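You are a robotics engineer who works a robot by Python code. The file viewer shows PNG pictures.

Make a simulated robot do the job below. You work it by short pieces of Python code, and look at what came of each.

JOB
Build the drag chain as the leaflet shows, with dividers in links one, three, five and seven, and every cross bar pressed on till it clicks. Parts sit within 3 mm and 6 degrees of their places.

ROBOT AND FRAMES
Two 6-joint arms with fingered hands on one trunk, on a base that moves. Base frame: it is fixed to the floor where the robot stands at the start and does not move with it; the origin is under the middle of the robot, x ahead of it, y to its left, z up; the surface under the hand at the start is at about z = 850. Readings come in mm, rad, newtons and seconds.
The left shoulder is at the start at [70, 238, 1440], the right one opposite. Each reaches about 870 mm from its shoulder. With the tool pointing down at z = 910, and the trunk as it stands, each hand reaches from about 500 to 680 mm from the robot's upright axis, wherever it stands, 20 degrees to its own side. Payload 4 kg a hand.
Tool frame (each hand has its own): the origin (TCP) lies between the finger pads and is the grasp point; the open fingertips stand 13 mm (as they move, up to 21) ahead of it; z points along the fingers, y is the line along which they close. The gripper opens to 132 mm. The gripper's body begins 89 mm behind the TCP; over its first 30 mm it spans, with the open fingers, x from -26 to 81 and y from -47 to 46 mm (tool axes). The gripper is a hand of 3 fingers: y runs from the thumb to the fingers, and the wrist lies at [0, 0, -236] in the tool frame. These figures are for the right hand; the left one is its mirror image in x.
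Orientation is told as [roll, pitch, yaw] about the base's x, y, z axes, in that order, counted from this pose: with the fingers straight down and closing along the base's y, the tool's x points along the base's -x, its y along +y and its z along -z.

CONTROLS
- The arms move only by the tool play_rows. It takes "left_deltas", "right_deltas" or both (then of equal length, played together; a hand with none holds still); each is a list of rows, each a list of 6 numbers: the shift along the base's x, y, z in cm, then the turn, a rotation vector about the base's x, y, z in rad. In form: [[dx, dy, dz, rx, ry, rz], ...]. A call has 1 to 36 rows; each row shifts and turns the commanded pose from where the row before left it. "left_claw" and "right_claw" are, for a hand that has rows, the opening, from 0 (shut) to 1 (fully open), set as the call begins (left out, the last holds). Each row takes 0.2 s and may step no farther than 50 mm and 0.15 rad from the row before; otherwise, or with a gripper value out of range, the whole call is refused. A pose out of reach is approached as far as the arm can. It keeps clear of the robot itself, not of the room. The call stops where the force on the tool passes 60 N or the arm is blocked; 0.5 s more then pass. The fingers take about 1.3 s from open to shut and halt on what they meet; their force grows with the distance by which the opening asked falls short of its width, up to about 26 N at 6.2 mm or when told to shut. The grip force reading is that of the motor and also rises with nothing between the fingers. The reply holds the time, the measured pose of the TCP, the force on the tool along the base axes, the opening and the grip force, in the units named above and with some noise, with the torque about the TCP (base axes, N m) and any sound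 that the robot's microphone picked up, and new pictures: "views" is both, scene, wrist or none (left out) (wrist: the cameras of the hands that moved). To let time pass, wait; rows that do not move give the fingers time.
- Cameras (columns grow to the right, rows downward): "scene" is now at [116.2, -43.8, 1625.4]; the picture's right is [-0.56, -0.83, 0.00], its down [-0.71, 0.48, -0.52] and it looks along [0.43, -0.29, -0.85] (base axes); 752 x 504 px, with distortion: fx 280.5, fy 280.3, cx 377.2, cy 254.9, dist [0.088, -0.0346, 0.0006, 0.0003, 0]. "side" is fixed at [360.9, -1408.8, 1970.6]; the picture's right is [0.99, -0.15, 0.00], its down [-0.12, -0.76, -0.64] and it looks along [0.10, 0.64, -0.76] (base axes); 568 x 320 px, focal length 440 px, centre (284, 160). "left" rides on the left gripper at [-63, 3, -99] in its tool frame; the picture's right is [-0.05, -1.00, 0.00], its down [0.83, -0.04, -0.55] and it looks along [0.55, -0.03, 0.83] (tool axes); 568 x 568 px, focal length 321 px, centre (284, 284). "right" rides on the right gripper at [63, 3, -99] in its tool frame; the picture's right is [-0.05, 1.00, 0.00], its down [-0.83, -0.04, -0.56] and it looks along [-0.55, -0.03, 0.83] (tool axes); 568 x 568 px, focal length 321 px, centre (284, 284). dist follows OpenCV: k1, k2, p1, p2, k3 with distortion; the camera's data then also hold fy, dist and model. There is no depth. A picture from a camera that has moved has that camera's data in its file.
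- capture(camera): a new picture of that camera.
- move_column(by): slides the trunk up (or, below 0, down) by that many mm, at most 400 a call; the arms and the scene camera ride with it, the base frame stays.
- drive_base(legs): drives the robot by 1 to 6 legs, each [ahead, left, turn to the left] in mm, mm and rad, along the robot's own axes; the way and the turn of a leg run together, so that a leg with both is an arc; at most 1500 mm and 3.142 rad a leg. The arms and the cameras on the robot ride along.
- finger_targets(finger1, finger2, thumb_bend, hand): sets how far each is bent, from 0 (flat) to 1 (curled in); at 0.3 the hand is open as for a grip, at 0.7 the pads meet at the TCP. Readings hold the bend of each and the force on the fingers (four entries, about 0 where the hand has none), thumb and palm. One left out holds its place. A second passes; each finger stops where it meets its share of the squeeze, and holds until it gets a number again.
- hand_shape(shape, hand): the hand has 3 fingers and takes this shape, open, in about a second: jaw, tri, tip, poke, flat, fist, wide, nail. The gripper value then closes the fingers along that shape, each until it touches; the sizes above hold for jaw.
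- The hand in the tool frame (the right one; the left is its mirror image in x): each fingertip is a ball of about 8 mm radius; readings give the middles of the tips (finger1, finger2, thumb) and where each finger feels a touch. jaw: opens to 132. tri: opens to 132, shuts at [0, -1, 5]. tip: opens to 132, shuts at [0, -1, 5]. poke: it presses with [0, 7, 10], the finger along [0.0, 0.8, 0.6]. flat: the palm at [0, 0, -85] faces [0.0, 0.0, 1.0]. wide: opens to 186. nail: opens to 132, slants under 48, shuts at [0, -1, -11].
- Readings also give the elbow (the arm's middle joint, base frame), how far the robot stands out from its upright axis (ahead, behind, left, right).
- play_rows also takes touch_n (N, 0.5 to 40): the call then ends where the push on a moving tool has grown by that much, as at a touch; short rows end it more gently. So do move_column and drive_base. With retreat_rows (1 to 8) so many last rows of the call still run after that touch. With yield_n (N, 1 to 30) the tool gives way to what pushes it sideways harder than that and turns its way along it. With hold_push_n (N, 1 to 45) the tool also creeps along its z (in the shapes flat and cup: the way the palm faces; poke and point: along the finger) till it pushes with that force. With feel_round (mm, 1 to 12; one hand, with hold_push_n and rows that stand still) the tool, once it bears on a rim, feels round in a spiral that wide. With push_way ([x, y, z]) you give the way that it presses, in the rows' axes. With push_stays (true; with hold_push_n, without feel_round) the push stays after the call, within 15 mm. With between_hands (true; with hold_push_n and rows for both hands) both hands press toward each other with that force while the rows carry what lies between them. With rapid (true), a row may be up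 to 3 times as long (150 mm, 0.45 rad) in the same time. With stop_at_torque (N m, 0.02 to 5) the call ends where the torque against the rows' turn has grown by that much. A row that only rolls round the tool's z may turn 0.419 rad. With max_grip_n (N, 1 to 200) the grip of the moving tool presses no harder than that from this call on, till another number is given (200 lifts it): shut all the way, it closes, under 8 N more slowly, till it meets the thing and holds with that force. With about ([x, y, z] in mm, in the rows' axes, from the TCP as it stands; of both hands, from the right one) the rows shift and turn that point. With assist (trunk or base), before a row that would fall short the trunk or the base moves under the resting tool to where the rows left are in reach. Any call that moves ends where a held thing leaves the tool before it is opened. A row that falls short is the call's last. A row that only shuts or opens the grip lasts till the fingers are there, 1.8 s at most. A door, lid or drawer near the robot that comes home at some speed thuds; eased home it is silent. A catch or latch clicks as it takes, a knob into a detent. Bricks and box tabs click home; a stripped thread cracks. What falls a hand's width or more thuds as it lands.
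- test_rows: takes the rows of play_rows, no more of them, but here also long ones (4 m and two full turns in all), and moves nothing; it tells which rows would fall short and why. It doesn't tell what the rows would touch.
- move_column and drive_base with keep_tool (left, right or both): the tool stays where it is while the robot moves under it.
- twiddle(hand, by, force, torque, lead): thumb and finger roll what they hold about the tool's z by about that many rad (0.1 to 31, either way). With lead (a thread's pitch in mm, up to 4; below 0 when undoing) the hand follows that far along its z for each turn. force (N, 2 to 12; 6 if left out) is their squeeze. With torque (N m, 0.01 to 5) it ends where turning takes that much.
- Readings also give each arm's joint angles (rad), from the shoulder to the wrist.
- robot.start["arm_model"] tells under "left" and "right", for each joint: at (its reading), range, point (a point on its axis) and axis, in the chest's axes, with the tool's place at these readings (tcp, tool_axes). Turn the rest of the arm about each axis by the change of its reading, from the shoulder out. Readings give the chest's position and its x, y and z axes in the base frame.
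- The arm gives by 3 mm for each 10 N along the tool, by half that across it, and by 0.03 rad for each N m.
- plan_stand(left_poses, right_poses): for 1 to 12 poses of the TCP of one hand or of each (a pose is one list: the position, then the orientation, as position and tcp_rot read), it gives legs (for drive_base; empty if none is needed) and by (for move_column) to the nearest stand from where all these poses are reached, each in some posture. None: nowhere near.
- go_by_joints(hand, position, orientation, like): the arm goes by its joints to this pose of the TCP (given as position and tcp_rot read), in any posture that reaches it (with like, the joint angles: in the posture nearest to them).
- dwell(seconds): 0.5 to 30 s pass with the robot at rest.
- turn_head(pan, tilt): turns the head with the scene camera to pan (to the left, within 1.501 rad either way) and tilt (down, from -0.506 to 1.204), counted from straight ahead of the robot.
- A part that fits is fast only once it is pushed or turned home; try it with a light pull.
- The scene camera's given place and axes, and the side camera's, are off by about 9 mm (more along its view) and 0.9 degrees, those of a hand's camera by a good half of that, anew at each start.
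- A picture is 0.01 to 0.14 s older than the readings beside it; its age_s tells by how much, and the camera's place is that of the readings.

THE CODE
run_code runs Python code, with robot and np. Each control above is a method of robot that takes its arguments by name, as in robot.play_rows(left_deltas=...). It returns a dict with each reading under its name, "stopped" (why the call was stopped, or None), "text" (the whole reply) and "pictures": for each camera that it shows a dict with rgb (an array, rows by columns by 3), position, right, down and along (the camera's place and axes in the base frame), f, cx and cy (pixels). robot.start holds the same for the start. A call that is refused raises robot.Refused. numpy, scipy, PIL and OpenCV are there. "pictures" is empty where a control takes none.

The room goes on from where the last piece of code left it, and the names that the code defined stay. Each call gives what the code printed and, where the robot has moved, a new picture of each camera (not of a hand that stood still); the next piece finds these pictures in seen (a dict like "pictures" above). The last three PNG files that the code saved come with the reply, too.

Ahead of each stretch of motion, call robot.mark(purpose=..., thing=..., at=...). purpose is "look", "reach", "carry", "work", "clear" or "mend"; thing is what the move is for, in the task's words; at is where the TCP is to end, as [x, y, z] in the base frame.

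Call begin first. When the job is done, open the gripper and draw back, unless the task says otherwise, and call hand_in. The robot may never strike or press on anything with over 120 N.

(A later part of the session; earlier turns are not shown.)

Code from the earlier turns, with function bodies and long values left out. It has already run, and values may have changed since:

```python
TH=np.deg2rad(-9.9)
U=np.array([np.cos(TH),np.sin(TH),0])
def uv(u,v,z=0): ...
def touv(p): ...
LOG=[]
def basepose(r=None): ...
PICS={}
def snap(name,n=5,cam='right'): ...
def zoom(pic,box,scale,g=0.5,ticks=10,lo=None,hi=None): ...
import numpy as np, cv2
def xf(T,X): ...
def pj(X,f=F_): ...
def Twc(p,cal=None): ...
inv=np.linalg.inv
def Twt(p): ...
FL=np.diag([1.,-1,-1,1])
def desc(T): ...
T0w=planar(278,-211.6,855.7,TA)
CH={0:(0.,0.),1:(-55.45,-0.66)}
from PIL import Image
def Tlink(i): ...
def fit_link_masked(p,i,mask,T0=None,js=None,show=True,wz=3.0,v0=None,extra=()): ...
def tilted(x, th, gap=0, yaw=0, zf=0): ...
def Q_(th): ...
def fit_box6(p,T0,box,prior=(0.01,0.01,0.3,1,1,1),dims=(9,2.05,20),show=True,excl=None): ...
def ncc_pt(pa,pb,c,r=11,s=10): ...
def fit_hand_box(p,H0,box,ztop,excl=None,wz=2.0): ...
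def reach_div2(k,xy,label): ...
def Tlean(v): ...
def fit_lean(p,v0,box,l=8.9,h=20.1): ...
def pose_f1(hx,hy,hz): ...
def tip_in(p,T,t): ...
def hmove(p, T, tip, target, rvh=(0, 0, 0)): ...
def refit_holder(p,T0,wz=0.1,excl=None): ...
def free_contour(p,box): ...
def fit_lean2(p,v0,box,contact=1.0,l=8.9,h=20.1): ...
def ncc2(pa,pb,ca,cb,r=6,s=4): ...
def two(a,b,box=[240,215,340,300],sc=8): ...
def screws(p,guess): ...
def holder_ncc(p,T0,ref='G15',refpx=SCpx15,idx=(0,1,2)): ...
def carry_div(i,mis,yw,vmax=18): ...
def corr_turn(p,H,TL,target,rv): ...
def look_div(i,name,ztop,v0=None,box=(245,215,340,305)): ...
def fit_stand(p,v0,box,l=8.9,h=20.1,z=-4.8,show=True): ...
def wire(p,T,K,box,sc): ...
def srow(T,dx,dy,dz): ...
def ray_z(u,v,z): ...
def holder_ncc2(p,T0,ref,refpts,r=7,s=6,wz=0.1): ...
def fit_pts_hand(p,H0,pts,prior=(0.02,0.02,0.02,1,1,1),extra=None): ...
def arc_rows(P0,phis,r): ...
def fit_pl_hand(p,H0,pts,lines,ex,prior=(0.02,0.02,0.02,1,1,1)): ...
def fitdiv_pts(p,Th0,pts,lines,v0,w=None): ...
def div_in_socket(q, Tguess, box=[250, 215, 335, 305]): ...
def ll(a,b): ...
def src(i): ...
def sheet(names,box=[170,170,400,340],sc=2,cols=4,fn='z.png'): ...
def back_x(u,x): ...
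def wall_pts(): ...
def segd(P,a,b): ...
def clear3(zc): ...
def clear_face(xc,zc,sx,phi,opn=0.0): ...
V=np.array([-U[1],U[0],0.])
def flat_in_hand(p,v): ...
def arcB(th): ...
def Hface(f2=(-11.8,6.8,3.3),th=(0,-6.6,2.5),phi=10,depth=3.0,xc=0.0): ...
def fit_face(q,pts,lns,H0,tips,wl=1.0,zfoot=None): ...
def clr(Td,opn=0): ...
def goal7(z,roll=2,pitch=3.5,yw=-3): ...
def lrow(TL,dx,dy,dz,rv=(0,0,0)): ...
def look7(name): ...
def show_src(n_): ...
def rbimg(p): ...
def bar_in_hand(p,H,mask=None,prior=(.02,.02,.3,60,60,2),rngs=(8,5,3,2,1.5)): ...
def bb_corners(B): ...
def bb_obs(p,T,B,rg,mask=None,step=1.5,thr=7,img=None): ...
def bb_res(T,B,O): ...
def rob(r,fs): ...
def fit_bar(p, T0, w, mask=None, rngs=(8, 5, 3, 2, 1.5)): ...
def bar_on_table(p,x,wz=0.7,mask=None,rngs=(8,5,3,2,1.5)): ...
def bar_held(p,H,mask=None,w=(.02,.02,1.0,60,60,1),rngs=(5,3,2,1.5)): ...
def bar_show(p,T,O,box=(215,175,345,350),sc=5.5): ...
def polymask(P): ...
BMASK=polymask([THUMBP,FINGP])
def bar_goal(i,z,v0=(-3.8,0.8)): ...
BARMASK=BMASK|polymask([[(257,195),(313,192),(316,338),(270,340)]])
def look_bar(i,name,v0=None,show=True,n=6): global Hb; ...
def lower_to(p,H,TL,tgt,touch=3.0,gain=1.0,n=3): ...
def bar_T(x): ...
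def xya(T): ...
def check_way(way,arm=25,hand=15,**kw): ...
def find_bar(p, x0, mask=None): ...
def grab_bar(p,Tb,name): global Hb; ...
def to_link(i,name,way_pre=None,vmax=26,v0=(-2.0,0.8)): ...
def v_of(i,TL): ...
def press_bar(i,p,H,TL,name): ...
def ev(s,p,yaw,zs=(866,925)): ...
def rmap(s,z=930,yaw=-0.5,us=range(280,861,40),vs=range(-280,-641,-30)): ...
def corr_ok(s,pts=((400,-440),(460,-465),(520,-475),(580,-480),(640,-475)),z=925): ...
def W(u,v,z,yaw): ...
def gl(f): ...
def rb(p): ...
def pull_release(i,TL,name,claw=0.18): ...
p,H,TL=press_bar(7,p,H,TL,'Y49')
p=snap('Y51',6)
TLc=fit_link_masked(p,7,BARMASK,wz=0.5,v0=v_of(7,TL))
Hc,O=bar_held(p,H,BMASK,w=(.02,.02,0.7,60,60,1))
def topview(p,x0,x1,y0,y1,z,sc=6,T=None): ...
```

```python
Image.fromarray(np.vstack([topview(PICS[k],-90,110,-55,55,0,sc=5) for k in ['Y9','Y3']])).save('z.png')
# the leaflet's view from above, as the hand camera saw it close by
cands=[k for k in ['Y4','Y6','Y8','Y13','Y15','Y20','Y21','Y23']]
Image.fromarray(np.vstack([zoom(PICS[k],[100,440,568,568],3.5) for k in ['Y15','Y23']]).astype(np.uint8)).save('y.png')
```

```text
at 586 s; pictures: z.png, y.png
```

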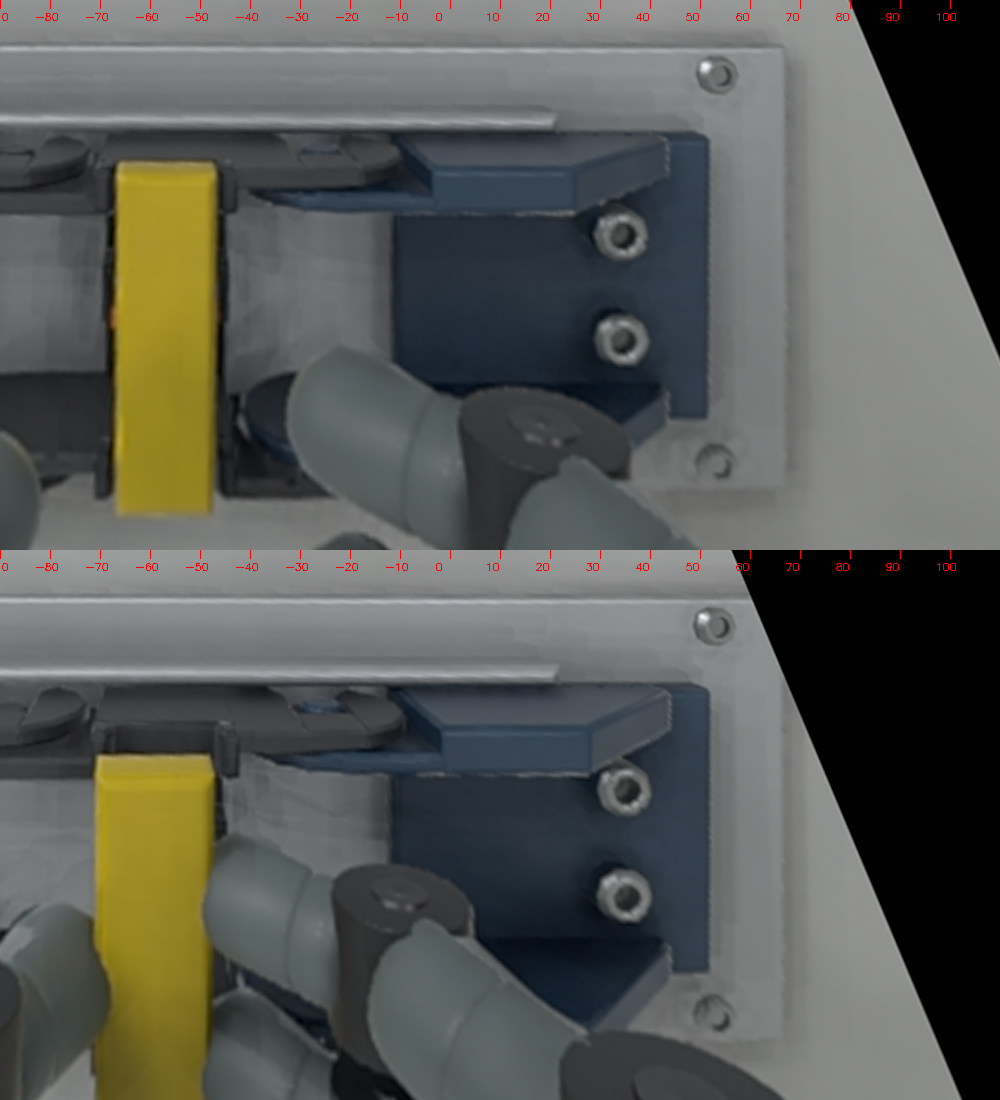

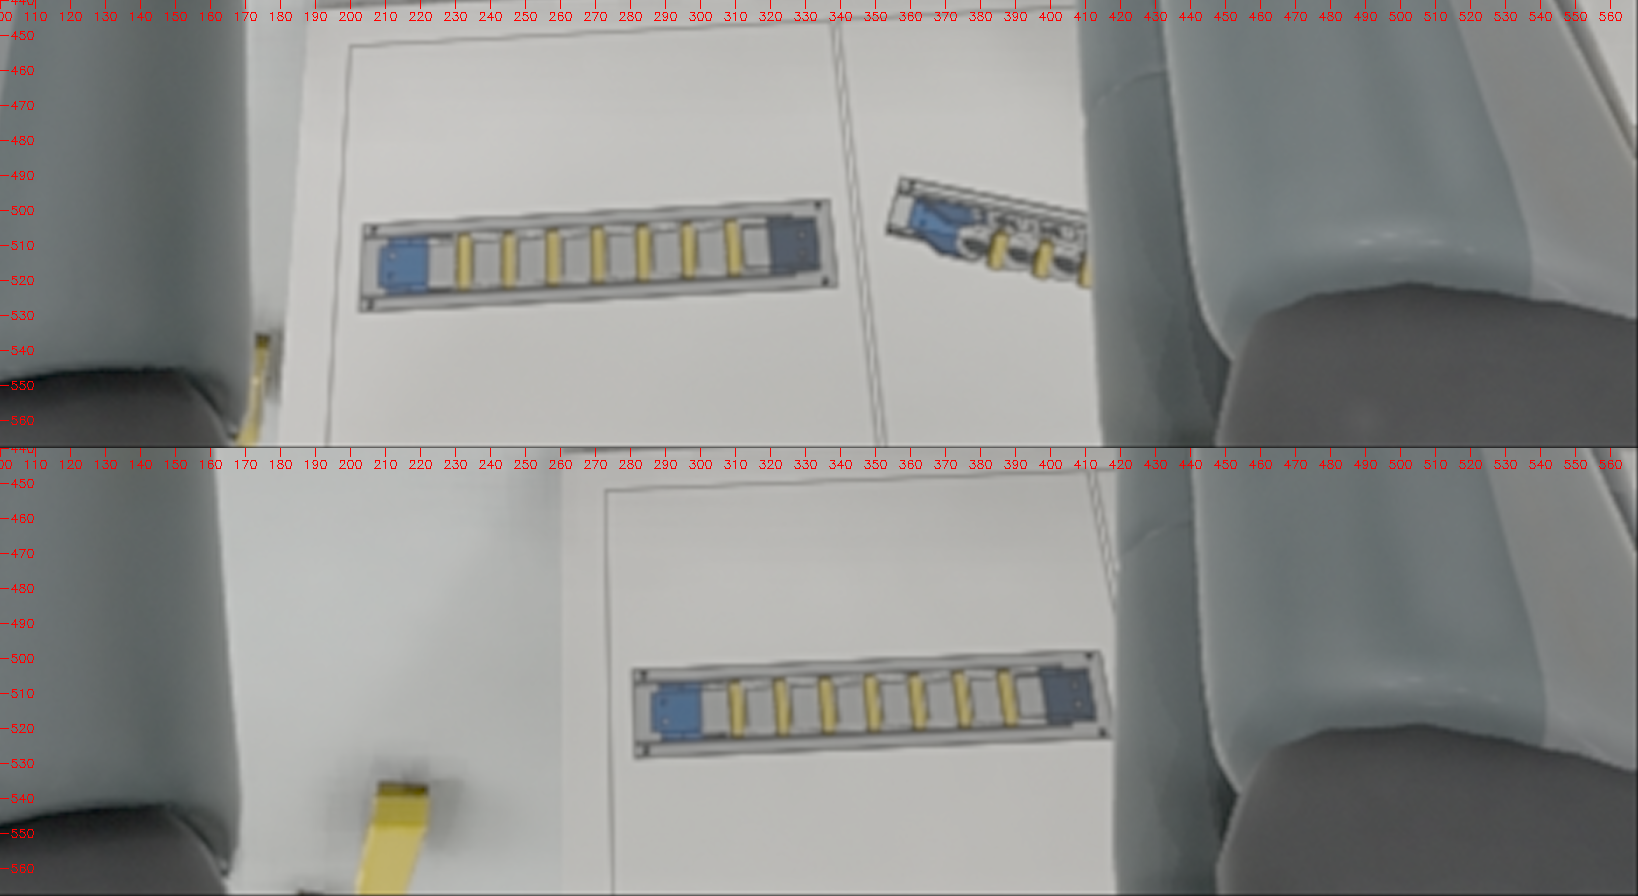

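```python
from scipy.ndimage import gaussian_filter as gf_, map_coordinates as mc_
def leaf_measure(k,show=False):
    p_=PICS[k]; a_=np.array(p_['f32'],float); g_=a_.mean(2)
    ye=((a_[...,0]+a_[...,1])/2-a_[...,2]); ye[:440]=0
    m_=(ye>22).astype(np.uint8); n_,lab,st,cen=cv2.connectedComponentsWithStats(m_)
    c_=[cen[j] for j in range(1,n_) if 20<st[j,4]<110 and st[j,3]>10]
    c_=np.array(sorted(c_,key=lambda z:z[0])); 
    # seven evenly spaced patches
    for s0 in range(len(c_)-6):
        d_=np.diff(c_[s0:s0+7],axis=0)
        if np.ptp(d_[:,0])<2.0 and np.ptp(d_[:,1])<2: c7=c_[s0:s0+7]; break
    else: return None
    ex=(c7[-1]-c7[0])/6; mid=c7[3]; ey=np.array([-ex[1],ex[0]])
    dog=gf_(g_,2.5)-gf_(g_,0.7); B=[]
    for sx,sy in ((-5,-.8),(5,-.85),(5,.85),(-5,.85)):
        c0_=mid+ex*sx+ey*sy; x0,y0=np.round(c0_).astype(int); w_=dog[y0-2:y0+3,x0-2:x0+3]; yy,xx=np.unravel_index(w_.argmax(),w_.shape); x0+=xx-2; y0+=yy-2
        w_=np.clip(dog[y0-1:y0+2,x0-1:x0+2]-0.3*dog[y0,x0],0,None); B.append([x0+(w_.sum(0)*[-1,0,1]).sum()/w_.sum(),y0+(w_.sum(1)*[-1,0,1]).sum()/w_.sum()])
    Hh=cv2.getPerspectiveTransform(np.float32([[-280,39],[280,39],[280,-39],[-280,-39]]),np.float32(B))
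    X,Y=np.meshgrid(np.arange(-310,310,1/3),np.arange(55,-55,-1/3)); q_=Hh@np.array([X.ravel(),Y.ravel(),np.ones(X.size)]); q_=q_[:2]/q_[2]
    return np.dstack([mc_(a_[...,c],[q_[1],q_[0]],order=3).reshape(X.shape) for c in range(3)])
ims=[]
for k in ['Y13','Y14','Y15','Y16','Y19','Y20','Y21','Y22','Y23']:
    r_=leaf_measure(k)
    if r_ is None: print(k,'none'); continue
    prof=((r_[...,0]+r_[...,1])/2-r_[...,2])[120:210].mean(0); xs=np.arange(-310,310,1/3); out=[]
    for j in range(-3,4):
        m_=np.abs(xs-56*j)<20; w_=np.clip(prof[m_]-0.5*prof[m_].max(),0,None); out.append((w_*xs[m_]).sum()/w_.sum())
    print(k,np.round(out,1),np.polyfit(np.arange(-3,4),out,1).round(2)); ims.append(r_)
im=np.ascontiguousarray(np.clip(np.mean(ims,0)*1.25,0,255).astype(np.uint8))
for x in range(-300,301,20): cv2.line(im,(int((x+310)*3),0),(int((x+310)*3),8),(255,0,0),1); cv2.putText(im,str(x),(int((x+310)*3)-15,20),0,0.35,(255,0,0),1)
Image.fromarray(im).save('z.png')
```

```text
Y13 [-164.2 -107.2  -50.8    4.9   60.4  115.7  171.1] [55.81  4.28]
Y14 [-163.  -105.   -49.5    7.3   62.1  117.8  172.4] [55.84  6.01]
Y15 [-164.3 -108.6  -53.3    2.9   59.   114.9  170.5] [55.84  3.02]
Y16 [-162.1 -104.5  -48.1    6.8   62.7  118.2  172.6] [55.72  6.51]
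Y19 [-164.4 -107.9  -51.6    4.2   59.8  115.5  171.1] [55.9   3.82]
Y20 [-161.5 -104.3  -47.5    8.6   64.5  120.3  175.6] [56.17  7.95]
Y21 [-151.7  -93.8  -37.3   18.9   74.6  129.9  183.4] [55.88 17.71]
Y22 [-151.8  -93.9  -37.4   18.7   74.5  129.6  182.9] [55.83 17.51]
Y23 [-164.6 -108.8  -53.     2.8   58.7  114.5  170.4] [55.84  2.84]
at 586 s; pictures: z.png
```

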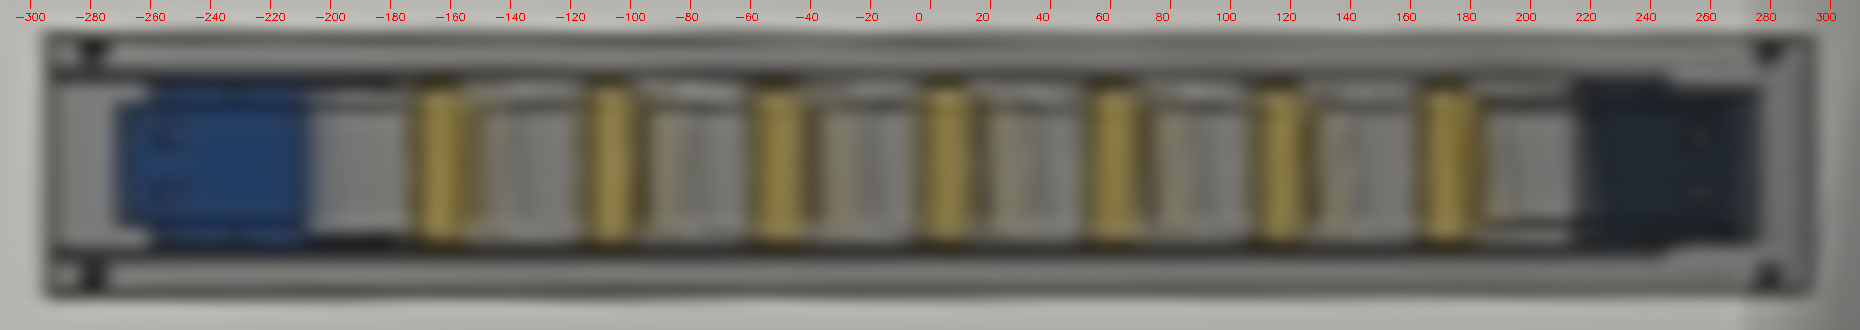

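```python
import re
i=0; hits=[]
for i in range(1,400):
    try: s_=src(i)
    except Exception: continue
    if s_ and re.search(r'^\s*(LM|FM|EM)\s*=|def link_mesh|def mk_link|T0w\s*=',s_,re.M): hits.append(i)
print(hits)
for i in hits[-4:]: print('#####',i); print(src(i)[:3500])
```

```text
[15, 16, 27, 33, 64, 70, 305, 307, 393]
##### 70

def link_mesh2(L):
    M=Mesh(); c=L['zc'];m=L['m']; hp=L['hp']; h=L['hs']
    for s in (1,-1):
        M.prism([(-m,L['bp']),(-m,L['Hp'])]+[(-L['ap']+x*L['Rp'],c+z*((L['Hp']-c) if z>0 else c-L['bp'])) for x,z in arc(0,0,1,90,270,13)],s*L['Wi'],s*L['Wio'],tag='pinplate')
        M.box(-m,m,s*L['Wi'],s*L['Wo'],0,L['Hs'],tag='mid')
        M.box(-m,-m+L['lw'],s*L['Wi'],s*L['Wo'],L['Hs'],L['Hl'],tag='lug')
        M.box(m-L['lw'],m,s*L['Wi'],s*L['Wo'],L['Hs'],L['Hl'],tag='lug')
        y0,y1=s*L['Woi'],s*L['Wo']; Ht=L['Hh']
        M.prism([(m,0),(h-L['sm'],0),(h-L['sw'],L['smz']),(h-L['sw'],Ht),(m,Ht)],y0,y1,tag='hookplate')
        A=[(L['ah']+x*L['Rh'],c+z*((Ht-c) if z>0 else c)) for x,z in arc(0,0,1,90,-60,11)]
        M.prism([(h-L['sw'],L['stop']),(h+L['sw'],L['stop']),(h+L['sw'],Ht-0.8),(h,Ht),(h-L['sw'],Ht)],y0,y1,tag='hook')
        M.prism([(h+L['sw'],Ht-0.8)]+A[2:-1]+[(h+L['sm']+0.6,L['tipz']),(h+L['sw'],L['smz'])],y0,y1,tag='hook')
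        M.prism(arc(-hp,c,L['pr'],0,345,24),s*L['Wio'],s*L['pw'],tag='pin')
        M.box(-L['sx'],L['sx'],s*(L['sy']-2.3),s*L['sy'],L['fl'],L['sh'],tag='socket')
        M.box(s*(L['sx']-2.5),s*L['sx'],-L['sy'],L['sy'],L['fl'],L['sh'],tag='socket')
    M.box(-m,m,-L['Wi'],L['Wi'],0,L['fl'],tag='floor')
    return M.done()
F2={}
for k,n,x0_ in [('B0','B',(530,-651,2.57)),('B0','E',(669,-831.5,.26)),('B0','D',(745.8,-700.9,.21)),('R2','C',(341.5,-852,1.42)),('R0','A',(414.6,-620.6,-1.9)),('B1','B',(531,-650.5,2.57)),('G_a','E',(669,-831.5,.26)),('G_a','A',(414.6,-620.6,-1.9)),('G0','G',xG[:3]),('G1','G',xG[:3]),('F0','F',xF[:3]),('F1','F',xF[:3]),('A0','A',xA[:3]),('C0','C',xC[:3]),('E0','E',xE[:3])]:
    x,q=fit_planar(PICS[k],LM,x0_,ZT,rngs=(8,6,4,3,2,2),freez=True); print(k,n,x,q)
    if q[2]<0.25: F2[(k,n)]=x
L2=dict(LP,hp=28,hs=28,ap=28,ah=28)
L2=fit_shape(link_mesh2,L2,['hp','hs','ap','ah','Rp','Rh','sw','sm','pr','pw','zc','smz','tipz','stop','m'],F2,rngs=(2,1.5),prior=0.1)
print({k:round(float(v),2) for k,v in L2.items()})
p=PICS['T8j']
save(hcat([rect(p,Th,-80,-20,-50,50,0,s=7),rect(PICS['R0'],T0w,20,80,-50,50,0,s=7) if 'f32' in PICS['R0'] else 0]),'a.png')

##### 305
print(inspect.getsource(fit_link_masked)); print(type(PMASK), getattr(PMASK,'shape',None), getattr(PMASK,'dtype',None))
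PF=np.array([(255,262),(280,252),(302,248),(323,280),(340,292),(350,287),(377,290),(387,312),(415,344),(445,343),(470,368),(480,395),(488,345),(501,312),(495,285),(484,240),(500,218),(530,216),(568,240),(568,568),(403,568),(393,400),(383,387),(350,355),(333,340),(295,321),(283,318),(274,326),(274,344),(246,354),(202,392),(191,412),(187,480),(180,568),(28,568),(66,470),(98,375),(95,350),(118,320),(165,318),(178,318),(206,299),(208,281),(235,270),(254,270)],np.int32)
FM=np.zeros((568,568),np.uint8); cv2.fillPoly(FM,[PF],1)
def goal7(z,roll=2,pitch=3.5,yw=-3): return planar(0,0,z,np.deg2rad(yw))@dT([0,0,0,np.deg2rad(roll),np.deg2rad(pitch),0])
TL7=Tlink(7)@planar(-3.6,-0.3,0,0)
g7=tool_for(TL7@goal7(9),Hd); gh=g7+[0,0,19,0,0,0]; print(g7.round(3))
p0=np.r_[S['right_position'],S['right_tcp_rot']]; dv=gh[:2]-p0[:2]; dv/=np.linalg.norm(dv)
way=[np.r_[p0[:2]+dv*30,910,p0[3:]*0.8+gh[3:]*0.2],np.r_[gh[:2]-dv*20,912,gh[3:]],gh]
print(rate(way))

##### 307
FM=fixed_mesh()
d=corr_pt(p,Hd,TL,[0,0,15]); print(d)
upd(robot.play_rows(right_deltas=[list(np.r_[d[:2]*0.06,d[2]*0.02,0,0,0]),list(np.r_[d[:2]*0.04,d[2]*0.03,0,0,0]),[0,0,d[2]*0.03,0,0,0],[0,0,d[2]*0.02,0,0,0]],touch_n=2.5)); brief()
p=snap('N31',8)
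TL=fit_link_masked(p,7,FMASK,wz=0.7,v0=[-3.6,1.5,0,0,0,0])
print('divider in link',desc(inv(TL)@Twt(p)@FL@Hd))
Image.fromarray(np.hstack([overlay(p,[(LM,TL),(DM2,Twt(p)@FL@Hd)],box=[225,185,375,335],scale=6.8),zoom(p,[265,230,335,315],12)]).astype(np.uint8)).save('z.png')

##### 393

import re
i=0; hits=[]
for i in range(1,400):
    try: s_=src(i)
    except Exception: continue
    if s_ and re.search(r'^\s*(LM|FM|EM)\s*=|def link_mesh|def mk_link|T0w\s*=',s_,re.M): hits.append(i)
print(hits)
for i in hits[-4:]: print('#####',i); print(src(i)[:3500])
at 586 s; pictures: none, as the robot has not moved
```

```python
print([(round(l['clock']),l.get('heard')) for l in LOG if l.get('heard')])
def sideview(p,TL,x0,x1,y=27.6,z0=0,z1=30,sc=8):
    xs=np.arange(x0,x1,1/sc); zs=np.arange(z1,z0,-1/sc); X,Z_=np.meshgrid(xs,zs)
    P=np.c_[X.ravel(),np.full(X.size,y),Z_.ravel()]; px=pj(xf(inv(Twc(p))@TL,P)).astype(np.float32)
    im=cv2.remap(np.array(p['f32'],np.float32),px[:,0].reshape(X.shape),px[:,1].reshape(X.shape),cv2.INTER_CUBIC)
    im=np.ascontiguousarray(np.clip((im-15)*2.8,0,255).astype(np.uint8))
    for x in range(int(np.ceil(x0/4))*4,int(x1),4):
        cv2.line(im,(int((x-x0)*sc),0),(int((x-x0)*sc),14 if abs(x)==28 else 5),(255,0,0),1)
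    return im
rowsI=[]; TLS={}
for i,k in [(1,'Y6'),(2,'Y15'),(3,'Y23'),(4,'Y28'),(5,'Y36'),(6,'Y43'),(7,'Y51')]:
    TLS[k]=fit_link_masked(PICS[k],i,BARMASK,wz=0.5,v0=[-2-0.35*i,1,0,0,0,0])
    rowsI.append(sideview(PICS[k],TLS[k],-48,48,z0=6,z1=24,sc=12))
Image.fromarray(np.vstack(rowsI)).save('z.png')
```

```text
[(460, 'snap'), (480, 'snap'), (502, 'snap'), (522, 'snap'), (539, 'snap'), (564, 'snap'), (583, 'snap')]
link 1 [ 0.18  0.64 -0.03  0.01  0.01  0.03] 147 148 0.13
link 2 [-2.6   1.23  0.08  0.    0.01 -0.21] 149 151 0.11
link 3 [-2.49  1.81  0.16  0.    0.   -0.25] 152 159 0.09
link 4 [-3.59  0.74  0.03 -0.   -0.   -0.  ] 148 149 0.09
link 5 [-4.62  1.27  0.41  0.    0.   -0.63] 149 152 0.11
link 6 [-4.31  0.63  1.12 -0.    0.    0.04] 109 115 0.11
link 7 [-4.09  0.61  0.52  0.    0.   -0.19] 148 151 0.13
at 586 s; pictures: z.png
```

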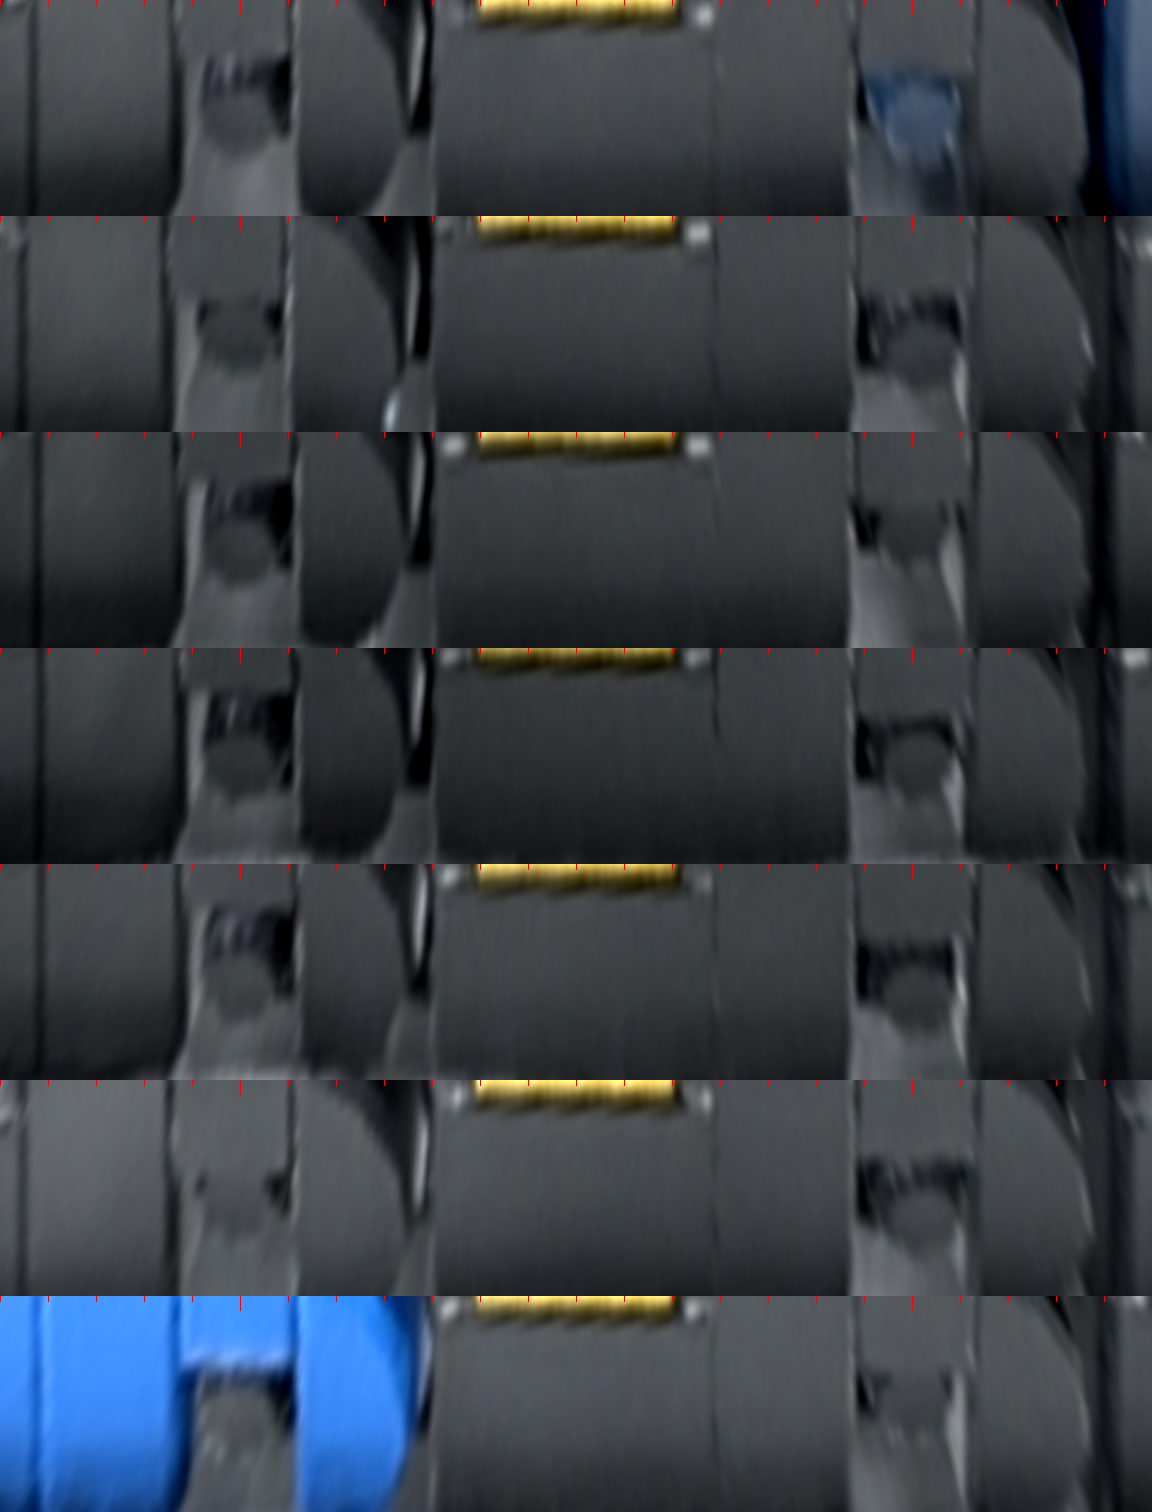

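```python
# leaflet plane: u=464+156 s, z=852+266 s
nrm=np.array([*(U[:2]*266),-156.]); nrm/=np.linalg.norm(nrm); P0l=np.r_[uv(464,0)[:2],852.]; up_=np.array([*(U[:2]*156),266.]); up_/=np.linalg.norm(up_); Vv=np.r_[V[:2],0.]
def leafview(p,v0=-365,v1=-235,s0=10,s1=70,sc=12):
    X,Y=np.meshgrid(np.arange(v0,v1,1/sc),np.arange(s0,s1,1/sc)); P=P0l+X.reshape(-1,1)*Vv+Y.reshape(-1,1)*up_
    C=xf(inv(Twc(p)),P); px=pj(C)
    return px.reshape(*X.shape,2).astype(np.float32),C[:,2].mean()
cand=[]
for k,q_ in PICS.items():
    if 'f32' not in q_ or q_['f32'].shape[:2]!=(568,568) or 'S' not in q_: continue
    try: px,dist=leafview(q_,-350,-250,25,55,sc=0.2)
    except Exception: continue
    if 0<dist<330 and px.min()>0 and px.max()<567: cand.append((round(np.linalg.norm(px[0,0]-px[0,-1])),k))
print(sorted(cand)[::-1])
ks=[k for _,k in sorted(cand)[::-1]][:24]
ims=[]
for k in ks:
    px,_=leafview(PICS[k],sc=3.4); im=np.ascontiguousarray(cv2.remap(np.array(PICS[k]['f32'],np.float32),px[...,0],px[...,1],cv2.INTER_CUBIC).clip(0,255).astype(np.uint8)); cv2.putText(im,k,(5,15),0,0.5,(255,0,0),1); ims.append(im)
while len(ims)%4: ims.append(ims[0]*0)
Image.fromarray(np.vstack([np.hstack(ims[j:j+4]) for j in range(0,len(ims),4)])).save('z.png')
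```

```text
[(163, 'W0j'), (157, 'W0i'), (148, 'W0h'), (147, 'W0l'), (136, 'Y28'), (135, 'Y22'), (134, 'Y29'), (134, 'Y23'), (134, 'Y21'), (134, 'Y15'), (133, 'Y16'), (132, 'Y6'), (132, 'Y27'), (131, 'Y8'), (131, 'Y7'), (130, 'Y20'), (130, 'Y14'), (130, 'V0i'), (129, 'Y26'), (128, 'Y5'), (127, 'Y19'), (127, 'Y13'), (126, 'Y4'), (124, 'Y3'), (124, 'V0h'), (122, 'V0l'), (120, 'F5'), (117, 'F9'), (116, 'F4'), (113, 'Y9'), (107, 'F3'), (107, 'F2'), (54, 'A0')]
at 586 s; pictures: z.png
```

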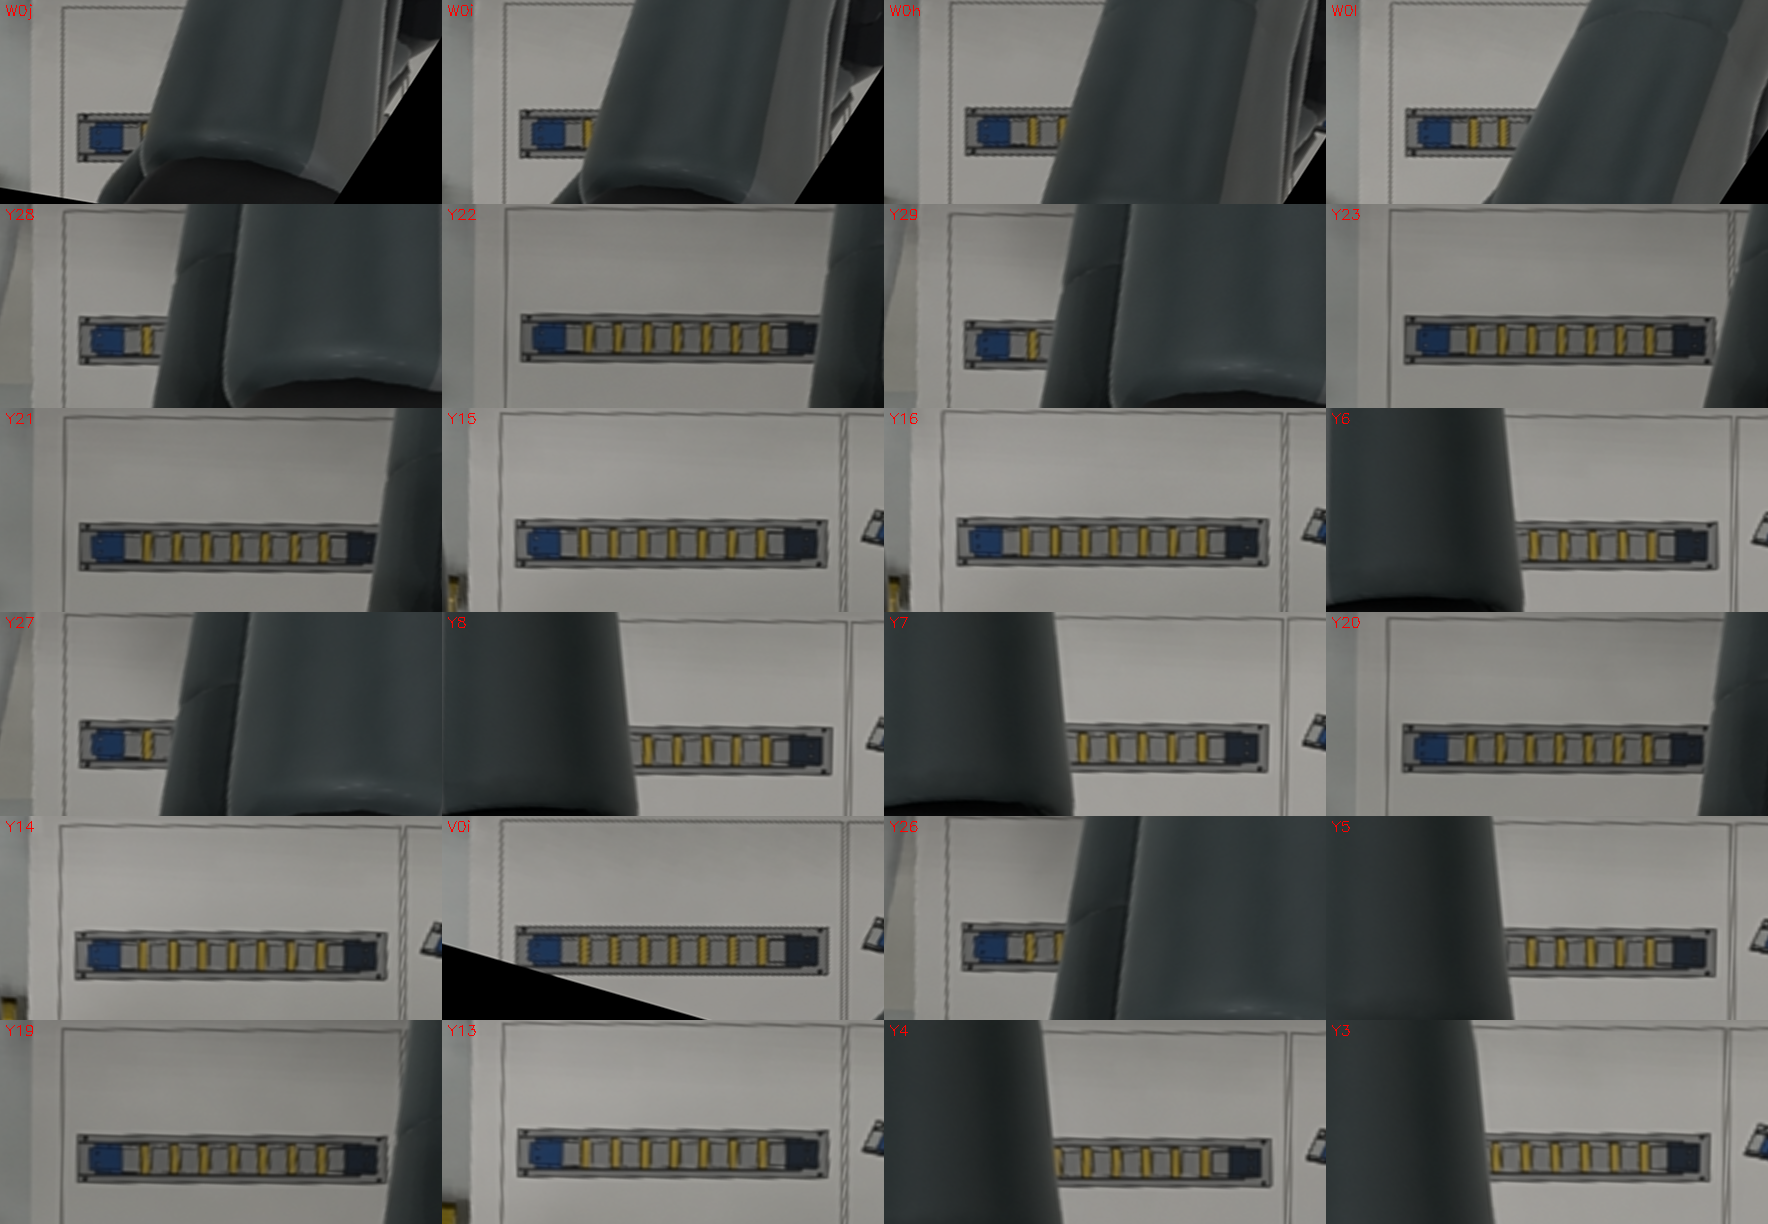

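```python
SCl=16
def lv(k):
    px,_=leafview(PICS[k],-352,-244,24,54,sc=SCl); return cv2.remap(np.array(PICS[k]['f32'],np.float32),px[...,0],px[...,1],cv2.INTER_CUBIC)
ref=lv('Y15'); Hh_,Ww_=ref.shape[:2]
# visible span (in the 3.4 px/mm tiles above) of each picture
vis={'Y15':(0,442),'Y16':(0,442),'Y14':(0,442),'Y13':(0,442),'V0i':(0,442),'Y19':(0,388),'Y23':(0,388),'Y20':(0,375),'Y21':(0,368),'Y22':(0,362),
     'Y28':(0,150),'Y29':(0,160),'Y27':(0,160),'Y26':(0,170),'W0j':(0,135),'W0i':(0,135),'W0h':(0,165),'W0l':(0,180),'Y6':(205,442),'Y7':(195,442),'Y8':(200,442),'Y5':(195,442),'Y4':(185,442),'Y3':(175,442)}
def feat(im):
    f=np.log(im.clip(5)); f=f[...,0]*0.5+f[...,1]*0.5; return (gf_(f,3)-gf_(f,30)).astype(np.float32)
for it in range(2):
    acc=np.zeros_like(ref); wt=np.zeros((Hh_,Ww_,1))
    for k,(a0,a1) in vis.items():
        im=lv(k); m_=np.zeros((Hh_,Ww_),np.uint8); x0=max(0,int((a0/3.4-13)*SCl)); x1=min(Ww_,int((a1/3.4-13)*SCl)); m_[60:-60,x0:x1]=1
        if k=='V0i': m_[330:,:500]=0
        full=(a1-a0)>300; Wm=np.eye(2,3,dtype=np.float32)
        try:
            cc_,Wm=cv2.findTransformECC(cv2.GaussianBlur(feat(ref),(0,0),8),cv2.GaussianBlur(feat(im),(0,0),8),Wm,cv2.MOTION_TRANSLATION,(3,60,1e-5),m_,5)
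            cc_,Wm=cv2.findTransformECC(feat(ref),feat(im),Wm,cv2.MOTION_AFFINE,(3,80,1e-6),m_,5)
        except Exception as ex: print(k,'fail'); continue
        if it: print(k,round(cc_,3),Wm.round(3).ravel())
        if cc_<0.85: continue
        w_=cv2.warpAffine(im,Wm,(Ww_,Hh_),flags=cv2.INTER_LINEAR|cv2.WARP_INVERSE_MAP); mm=cv2.warpAffine(m_,Wm,(Ww_,Hh_),flags=cv2.INTER_NEAREST|cv2.WARP_INVERSE_MAP).astype(float)
        w_*= (ref[mm>0].mean(0)/w_[mm>0].mean(0)); mm=gf_(cv2.erode(mm,np.ones((21,21))),4)[...,None]
        acc+=w_*mm; wt+=mm
    ref=np.where(wt>0.3,acc/np.maximum(wt,1e-6),ref).astype(np.float32)
LEAFSTACK=ref.copy()
sh=ref+1.5*(ref-cv2.GaussianBlur(ref,(0,0),8))
im=np.ascontiguousarray((sh*1.4).clip(0,255).astype(np.uint8))[90:-60]
for x in range(0,Ww_,50): cv2.line(im,(x,0),(x,8),(255,0,0),1); cv2.putText(im,str(x),(x-12,20),0,0.35,(255,0,0),1)
Image.fromarray(im).save('z.png')
```

```text
Y29 fail
W0h fail
Y15 0.97 [ 1.    0.   -0.2  -0.    1.   -0.66]
Y16 0.976 [ 1.   -0.    0.27  0.    1.   -9.37]
Y14 0.969 [ 1.   -0.   10.91  0.    1.   17.39]
Y13 0.973 [  1.    -0.    12.8    0.     1.   -12.67]
V0i 0.987 [ 1.   -0.    2.98  0.    0.99 -3.73]
Y19 0.97 [ 0.99  0.   19.86  0.    1.   15.61]
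Y23 0.966 [ 1.    0.   24.32  0.    1.    1.37]
Y20 0.965 [ 1.   -0.   16.56  0.    1.    4.49]
Y21 0.969 [ 1.   -0.01 31.76  0.    1.   16.38]
Y22 0.97 [ 0.99 -0.   28.8   0.    1.   -6.17]
Y28 0.979 [ 0.99  0.01 26.71  0.    1.    3.61]
Y29 fail
Y27 0.97 [  0.98   0.01  30.11   0.     1.   -14.71]
Y26 0.974 [  0.99   0.    22.79   0.     1.01 -22.98]
W0j 0.987 [ 1.    0.   19.24  0.    1.    8.7 ]
W0i 0.99 [  1.     0.    20.37   0.     1.   -10.24]
W0h 0.984 [  0.99   0.    38.22   0.     0.99 -14.1 ]
W0l 0.987 [  0.99   0.    30.45   0.     1.   -12.53]
Y6 0.948 [ 1.   -0.01 39.64  0.    0.99 12.26]
Y7 0.979 [  1.01   0.   -14.71   0.     1.01  -3.21]
Y8 0.973 [ 1.    0.01 17.39  0.    1.   10.76]
Y5 0.978 [ 1.    0.01 14.6   0.    1.    2.62]
Y4 0.974 [ 1.   -0.    5.31  0.    1.01 27.78]
Y3 0.974 [  1.     0.   -10.63   0.     1.01   4.46]
at 586 s; pictures: z.png
```

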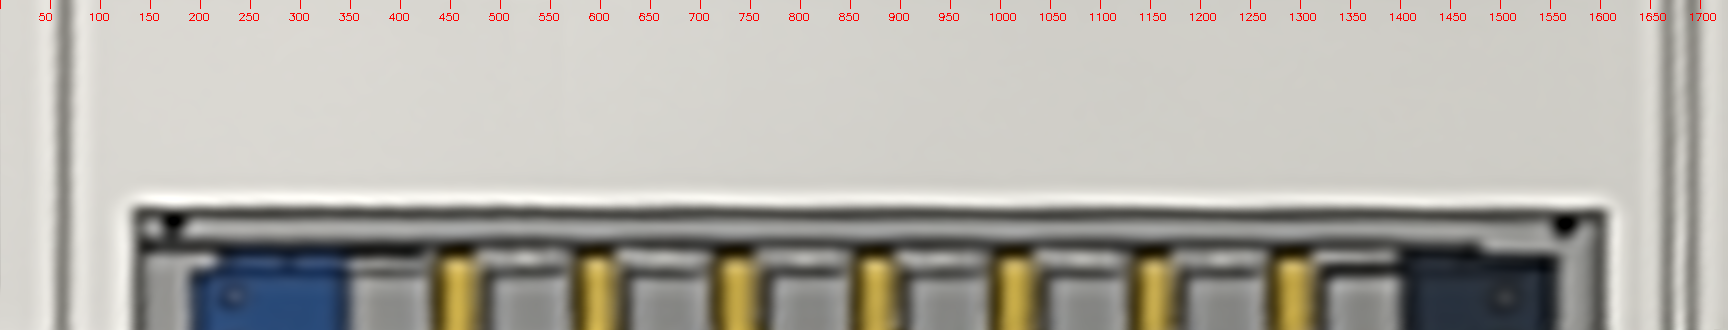

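```python
def lv(k):
    px,_=leafview(PICS[k],-352,-244,34,62,sc=SCl); return cv2.remap(np.array(PICS[k]['f32'],np.float32),px[...,0],px[...,1],cv2.INTER_CUBIC)
ref=lv('Y15'); Hh_,Ww_=ref.shape[:2]
for it in range(2):
    acc=np.zeros_like(ref); wt=np.zeros((Hh_,Ww_,1)); used=[]
    for k,(a0,a1) in vis.items():
        im=lv(k); m_=np.zeros((Hh_,Ww_),np.uint8); x0=max(0,int((a0/3.4-13)*SCl)); x1=min(Ww_,int((a1/3.4-13)*SCl)); m_[25:-25,x0:x1]=1
        if k=='V0i': m_[250:,:600]=0
        Wm=np.eye(2,3,dtype=np.float32)
        try:
            cc_,Wm=cv2.findTransformECC(cv2.GaussianBlur(feat(ref),(0,0),10),cv2.GaussianBlur(feat(im),(0,0),10),Wm,cv2.MOTION_TRANSLATION,(3,60,1e-5),m_,5)
            cc_,Wm=cv2.findTransformECC(feat(ref),feat(im),Wm,cv2.MOTION_AFFINE,(3,80,1e-6),m_,5)
        except Exception as ex: continue
        if cc_<0.9: continue
        used.append(k)
        w_=cv2.warpAffine(im,Wm,(Ww_,Hh_),flags=cv2.INTER_LINEAR|cv2.WARP_INVERSE_MAP); mm=cv2.warpAffine(m_,Wm,(Ww_,Hh_),flags=cv2.INTER_NEAREST|cv2.WARP_INVERSE_MAP).astype(float)
        w_*= (ref[mm>0].mean(0)/w_[mm>0].mean(0)); mm=gf_(cv2.erode(mm,np.ones((21,21))),4)[...,None]
        acc+=w_*mm; wt+=mm
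    ref=np.where(wt>0.3,acc/np.maximum(wt,1e-6),ref).astype(np.float32)
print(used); LEAFSTACK=ref.copy()
sh=ref+1.5*(ref-cv2.GaussianBlur(ref,(0,0),8))
im=np.ascontiguousarray((255*((sh*1.4).clip(0,255)/255)**0.7).astype(np.uint8))[80:]
for x in range(0,Ww_,50): cv2.line(im,(x,0),(x,8),(255,0,0),1); cv2.putText(im,str(x),(x-12,20),0,0.35,(255,0,0),1)
Image.fromarray(im).save('z.png')
show_src('fixed_mesh'); 
for n in ['end_mesh','EP','FP']:
    try: print(n, globals()[n] if n!='end_mesh' else ''); show_src(n)
    except Exception as ex: pass
```

```text
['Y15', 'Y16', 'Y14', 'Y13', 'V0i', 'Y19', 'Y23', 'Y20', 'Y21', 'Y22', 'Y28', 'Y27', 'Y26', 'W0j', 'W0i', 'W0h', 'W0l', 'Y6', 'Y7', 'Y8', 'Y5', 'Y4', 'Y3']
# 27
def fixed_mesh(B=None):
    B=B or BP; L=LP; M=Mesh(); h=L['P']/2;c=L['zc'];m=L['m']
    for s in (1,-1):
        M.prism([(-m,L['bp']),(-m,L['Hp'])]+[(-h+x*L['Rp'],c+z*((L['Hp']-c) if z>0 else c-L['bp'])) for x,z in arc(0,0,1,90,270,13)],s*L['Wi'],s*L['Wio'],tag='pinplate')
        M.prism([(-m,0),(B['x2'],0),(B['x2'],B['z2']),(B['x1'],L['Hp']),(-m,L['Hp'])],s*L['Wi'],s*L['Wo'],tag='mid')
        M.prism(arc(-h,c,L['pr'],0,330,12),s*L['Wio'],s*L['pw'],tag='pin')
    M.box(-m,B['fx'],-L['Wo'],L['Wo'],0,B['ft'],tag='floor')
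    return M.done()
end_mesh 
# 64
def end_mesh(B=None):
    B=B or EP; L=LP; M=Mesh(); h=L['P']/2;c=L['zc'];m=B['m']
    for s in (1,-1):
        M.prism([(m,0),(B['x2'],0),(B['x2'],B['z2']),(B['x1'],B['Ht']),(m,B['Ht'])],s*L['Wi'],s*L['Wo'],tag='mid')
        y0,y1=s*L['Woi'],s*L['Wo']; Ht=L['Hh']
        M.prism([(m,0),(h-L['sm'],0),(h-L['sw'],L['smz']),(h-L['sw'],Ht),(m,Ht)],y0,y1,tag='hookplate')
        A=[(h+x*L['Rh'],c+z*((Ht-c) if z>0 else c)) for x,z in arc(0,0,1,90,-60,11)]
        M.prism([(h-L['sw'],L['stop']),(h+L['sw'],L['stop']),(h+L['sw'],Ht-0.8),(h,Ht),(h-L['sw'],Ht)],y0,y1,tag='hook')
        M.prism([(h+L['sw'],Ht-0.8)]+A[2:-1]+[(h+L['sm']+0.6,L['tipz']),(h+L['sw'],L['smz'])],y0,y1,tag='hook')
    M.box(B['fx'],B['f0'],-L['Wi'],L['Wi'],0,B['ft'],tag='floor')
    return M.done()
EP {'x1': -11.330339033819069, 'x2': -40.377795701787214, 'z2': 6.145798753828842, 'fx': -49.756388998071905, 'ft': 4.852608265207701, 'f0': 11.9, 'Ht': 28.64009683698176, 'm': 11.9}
at 586 s; pictures: z.png
```

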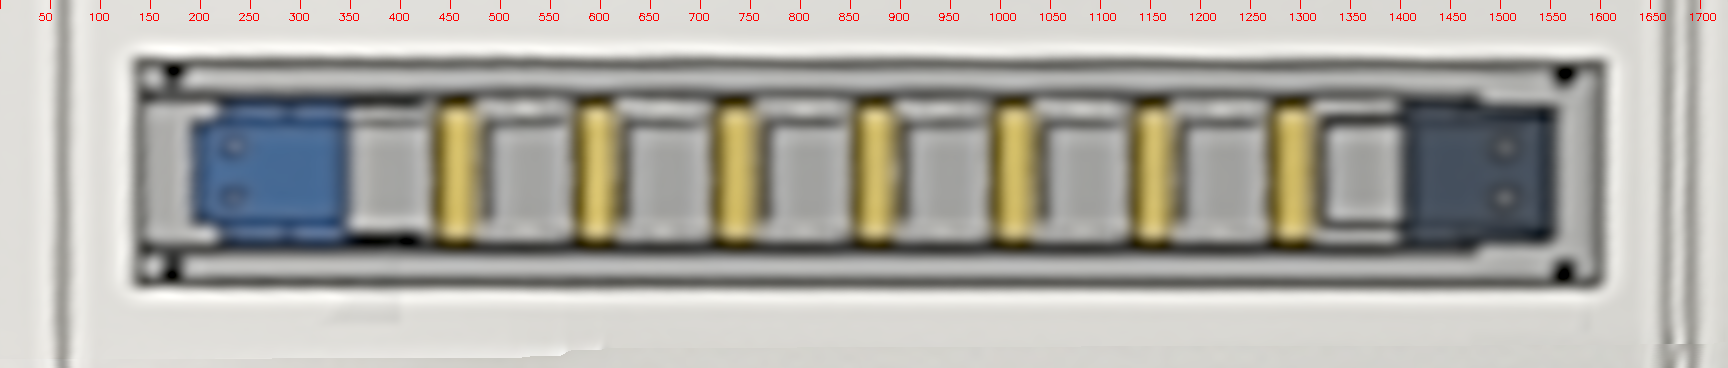

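```python
G_=np.log(LEAFSTACK.mean(2))
def peak(x,y,sign,s1=4,s2=12,r=10):
    d=sign*(gf_(G_,s1)-gf_(G_,s2)); w_=d[y-r:y+r+1,x-r:x+r+1]; yy,xx=np.unravel_index(w_.argmax(),w_.shape); X=x-r+xx; Y=y-r+yy
    return X+0.5*(d[Y,X-1]-d[Y,X+1])/(d[Y,X-1]-2*d[Y,X]+d[Y,X+1]),Y
bl=np.mean([peak(173,152,-1)[0],peak(172,352,-1)[0]]); br=np.mean([peak(1565,154,-1)[0],peak(1565,352,-1)[0]])
hl=np.mean([peak(233,226,1)[0],peak(233,276,1)[0]]); hr=np.mean([peak(1505,227,1)[0],peak(1505,277,1)[0]])
prof=((LEAFSTACK[...,0]+LEAFSTACK[...,1])/2-LEAFSTACK[...,2])[215:290].mean(0); xs=np.arange(len(prof)); bars=[]
for j in range(7):
    m_=np.abs(xs-458-139*j)<50; w_=np.clip(prof[m_]-0.5*prof[m_].max(),0,None); bars.append((w_*xs[m_]).sum()/w_.sum())
bars=np.array(bars); k_=560/(br-bl)
print('bolts',bl,br,'hole-bolt',(hl-bl)*k_,'screw-bolt',(br-hr)*k_,'bars from the left bolt',((bars-bl)*k_).round(1),'L1-bolt',(br-bars[-1])*k_,'pitch',np.polyfit(range(7),bars,1)[0]*k_)
print('hole to L7',(bars[0]-hl)*k_,'screw to L1',(hr-bars[-1])*k_)
TL46=fit_link_masked(PICS['Y46'],7,BARMASK,wz=0.5,v0=[-3.5,1,0,0,0,0]); TL47=fit_link_masked(PICS['Y47'],7,BARMASK,wz=0.5,v0=[-4,2,0,0,0,0])
TL3_=fit_link_masked(PICS['Y3'],1,BARMASK,wz=0.5,v0=[0,1,0,0,0,0])
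def tv(k,T,x0,x1,z): 
    im=topview(PICS[k],x0,x1,-48,48,z,sc=5,T=T); cv2.putText(im,k+' z=%.1f'%z,(5,470),0,0.6,(255,0,0),2); return im
Image.fromarray(np.vstack([np.hstack([tv('Y51',TLS['Y51'],-130,-20,z),tv('Y46',TL46,-130,-20,z),tv('Y3',TL3_,20,130,z)]) for z in (0,4.85)])).save('z.png')
```

```text
bolts 172.52919751405716 1564.2015157565475 hole-bolt 31.482199704146133 screw-bolt 23.784007046963218 bars from the left bolt [114.3 170.7 226.7 282.7 338.6 394.6 450.5] L1-bolt 109.48800080326544 pitch 56.00757842193613
hole to L7 82.8414244867122 screw to L1 85.70399375630222
link 7 [-3.44  1.37 -0.39 -0.   -0.   -0.24] 71 80 0.1
link 7 [-4.06  2.57 -1.2   0.   -0.   -0.46] 111 118 0.09
link 1 [-1.89  0.69  0.7  -0.01  0.01 -0.11] 106 107 0.16
at 586 s; pictures: z.png
```

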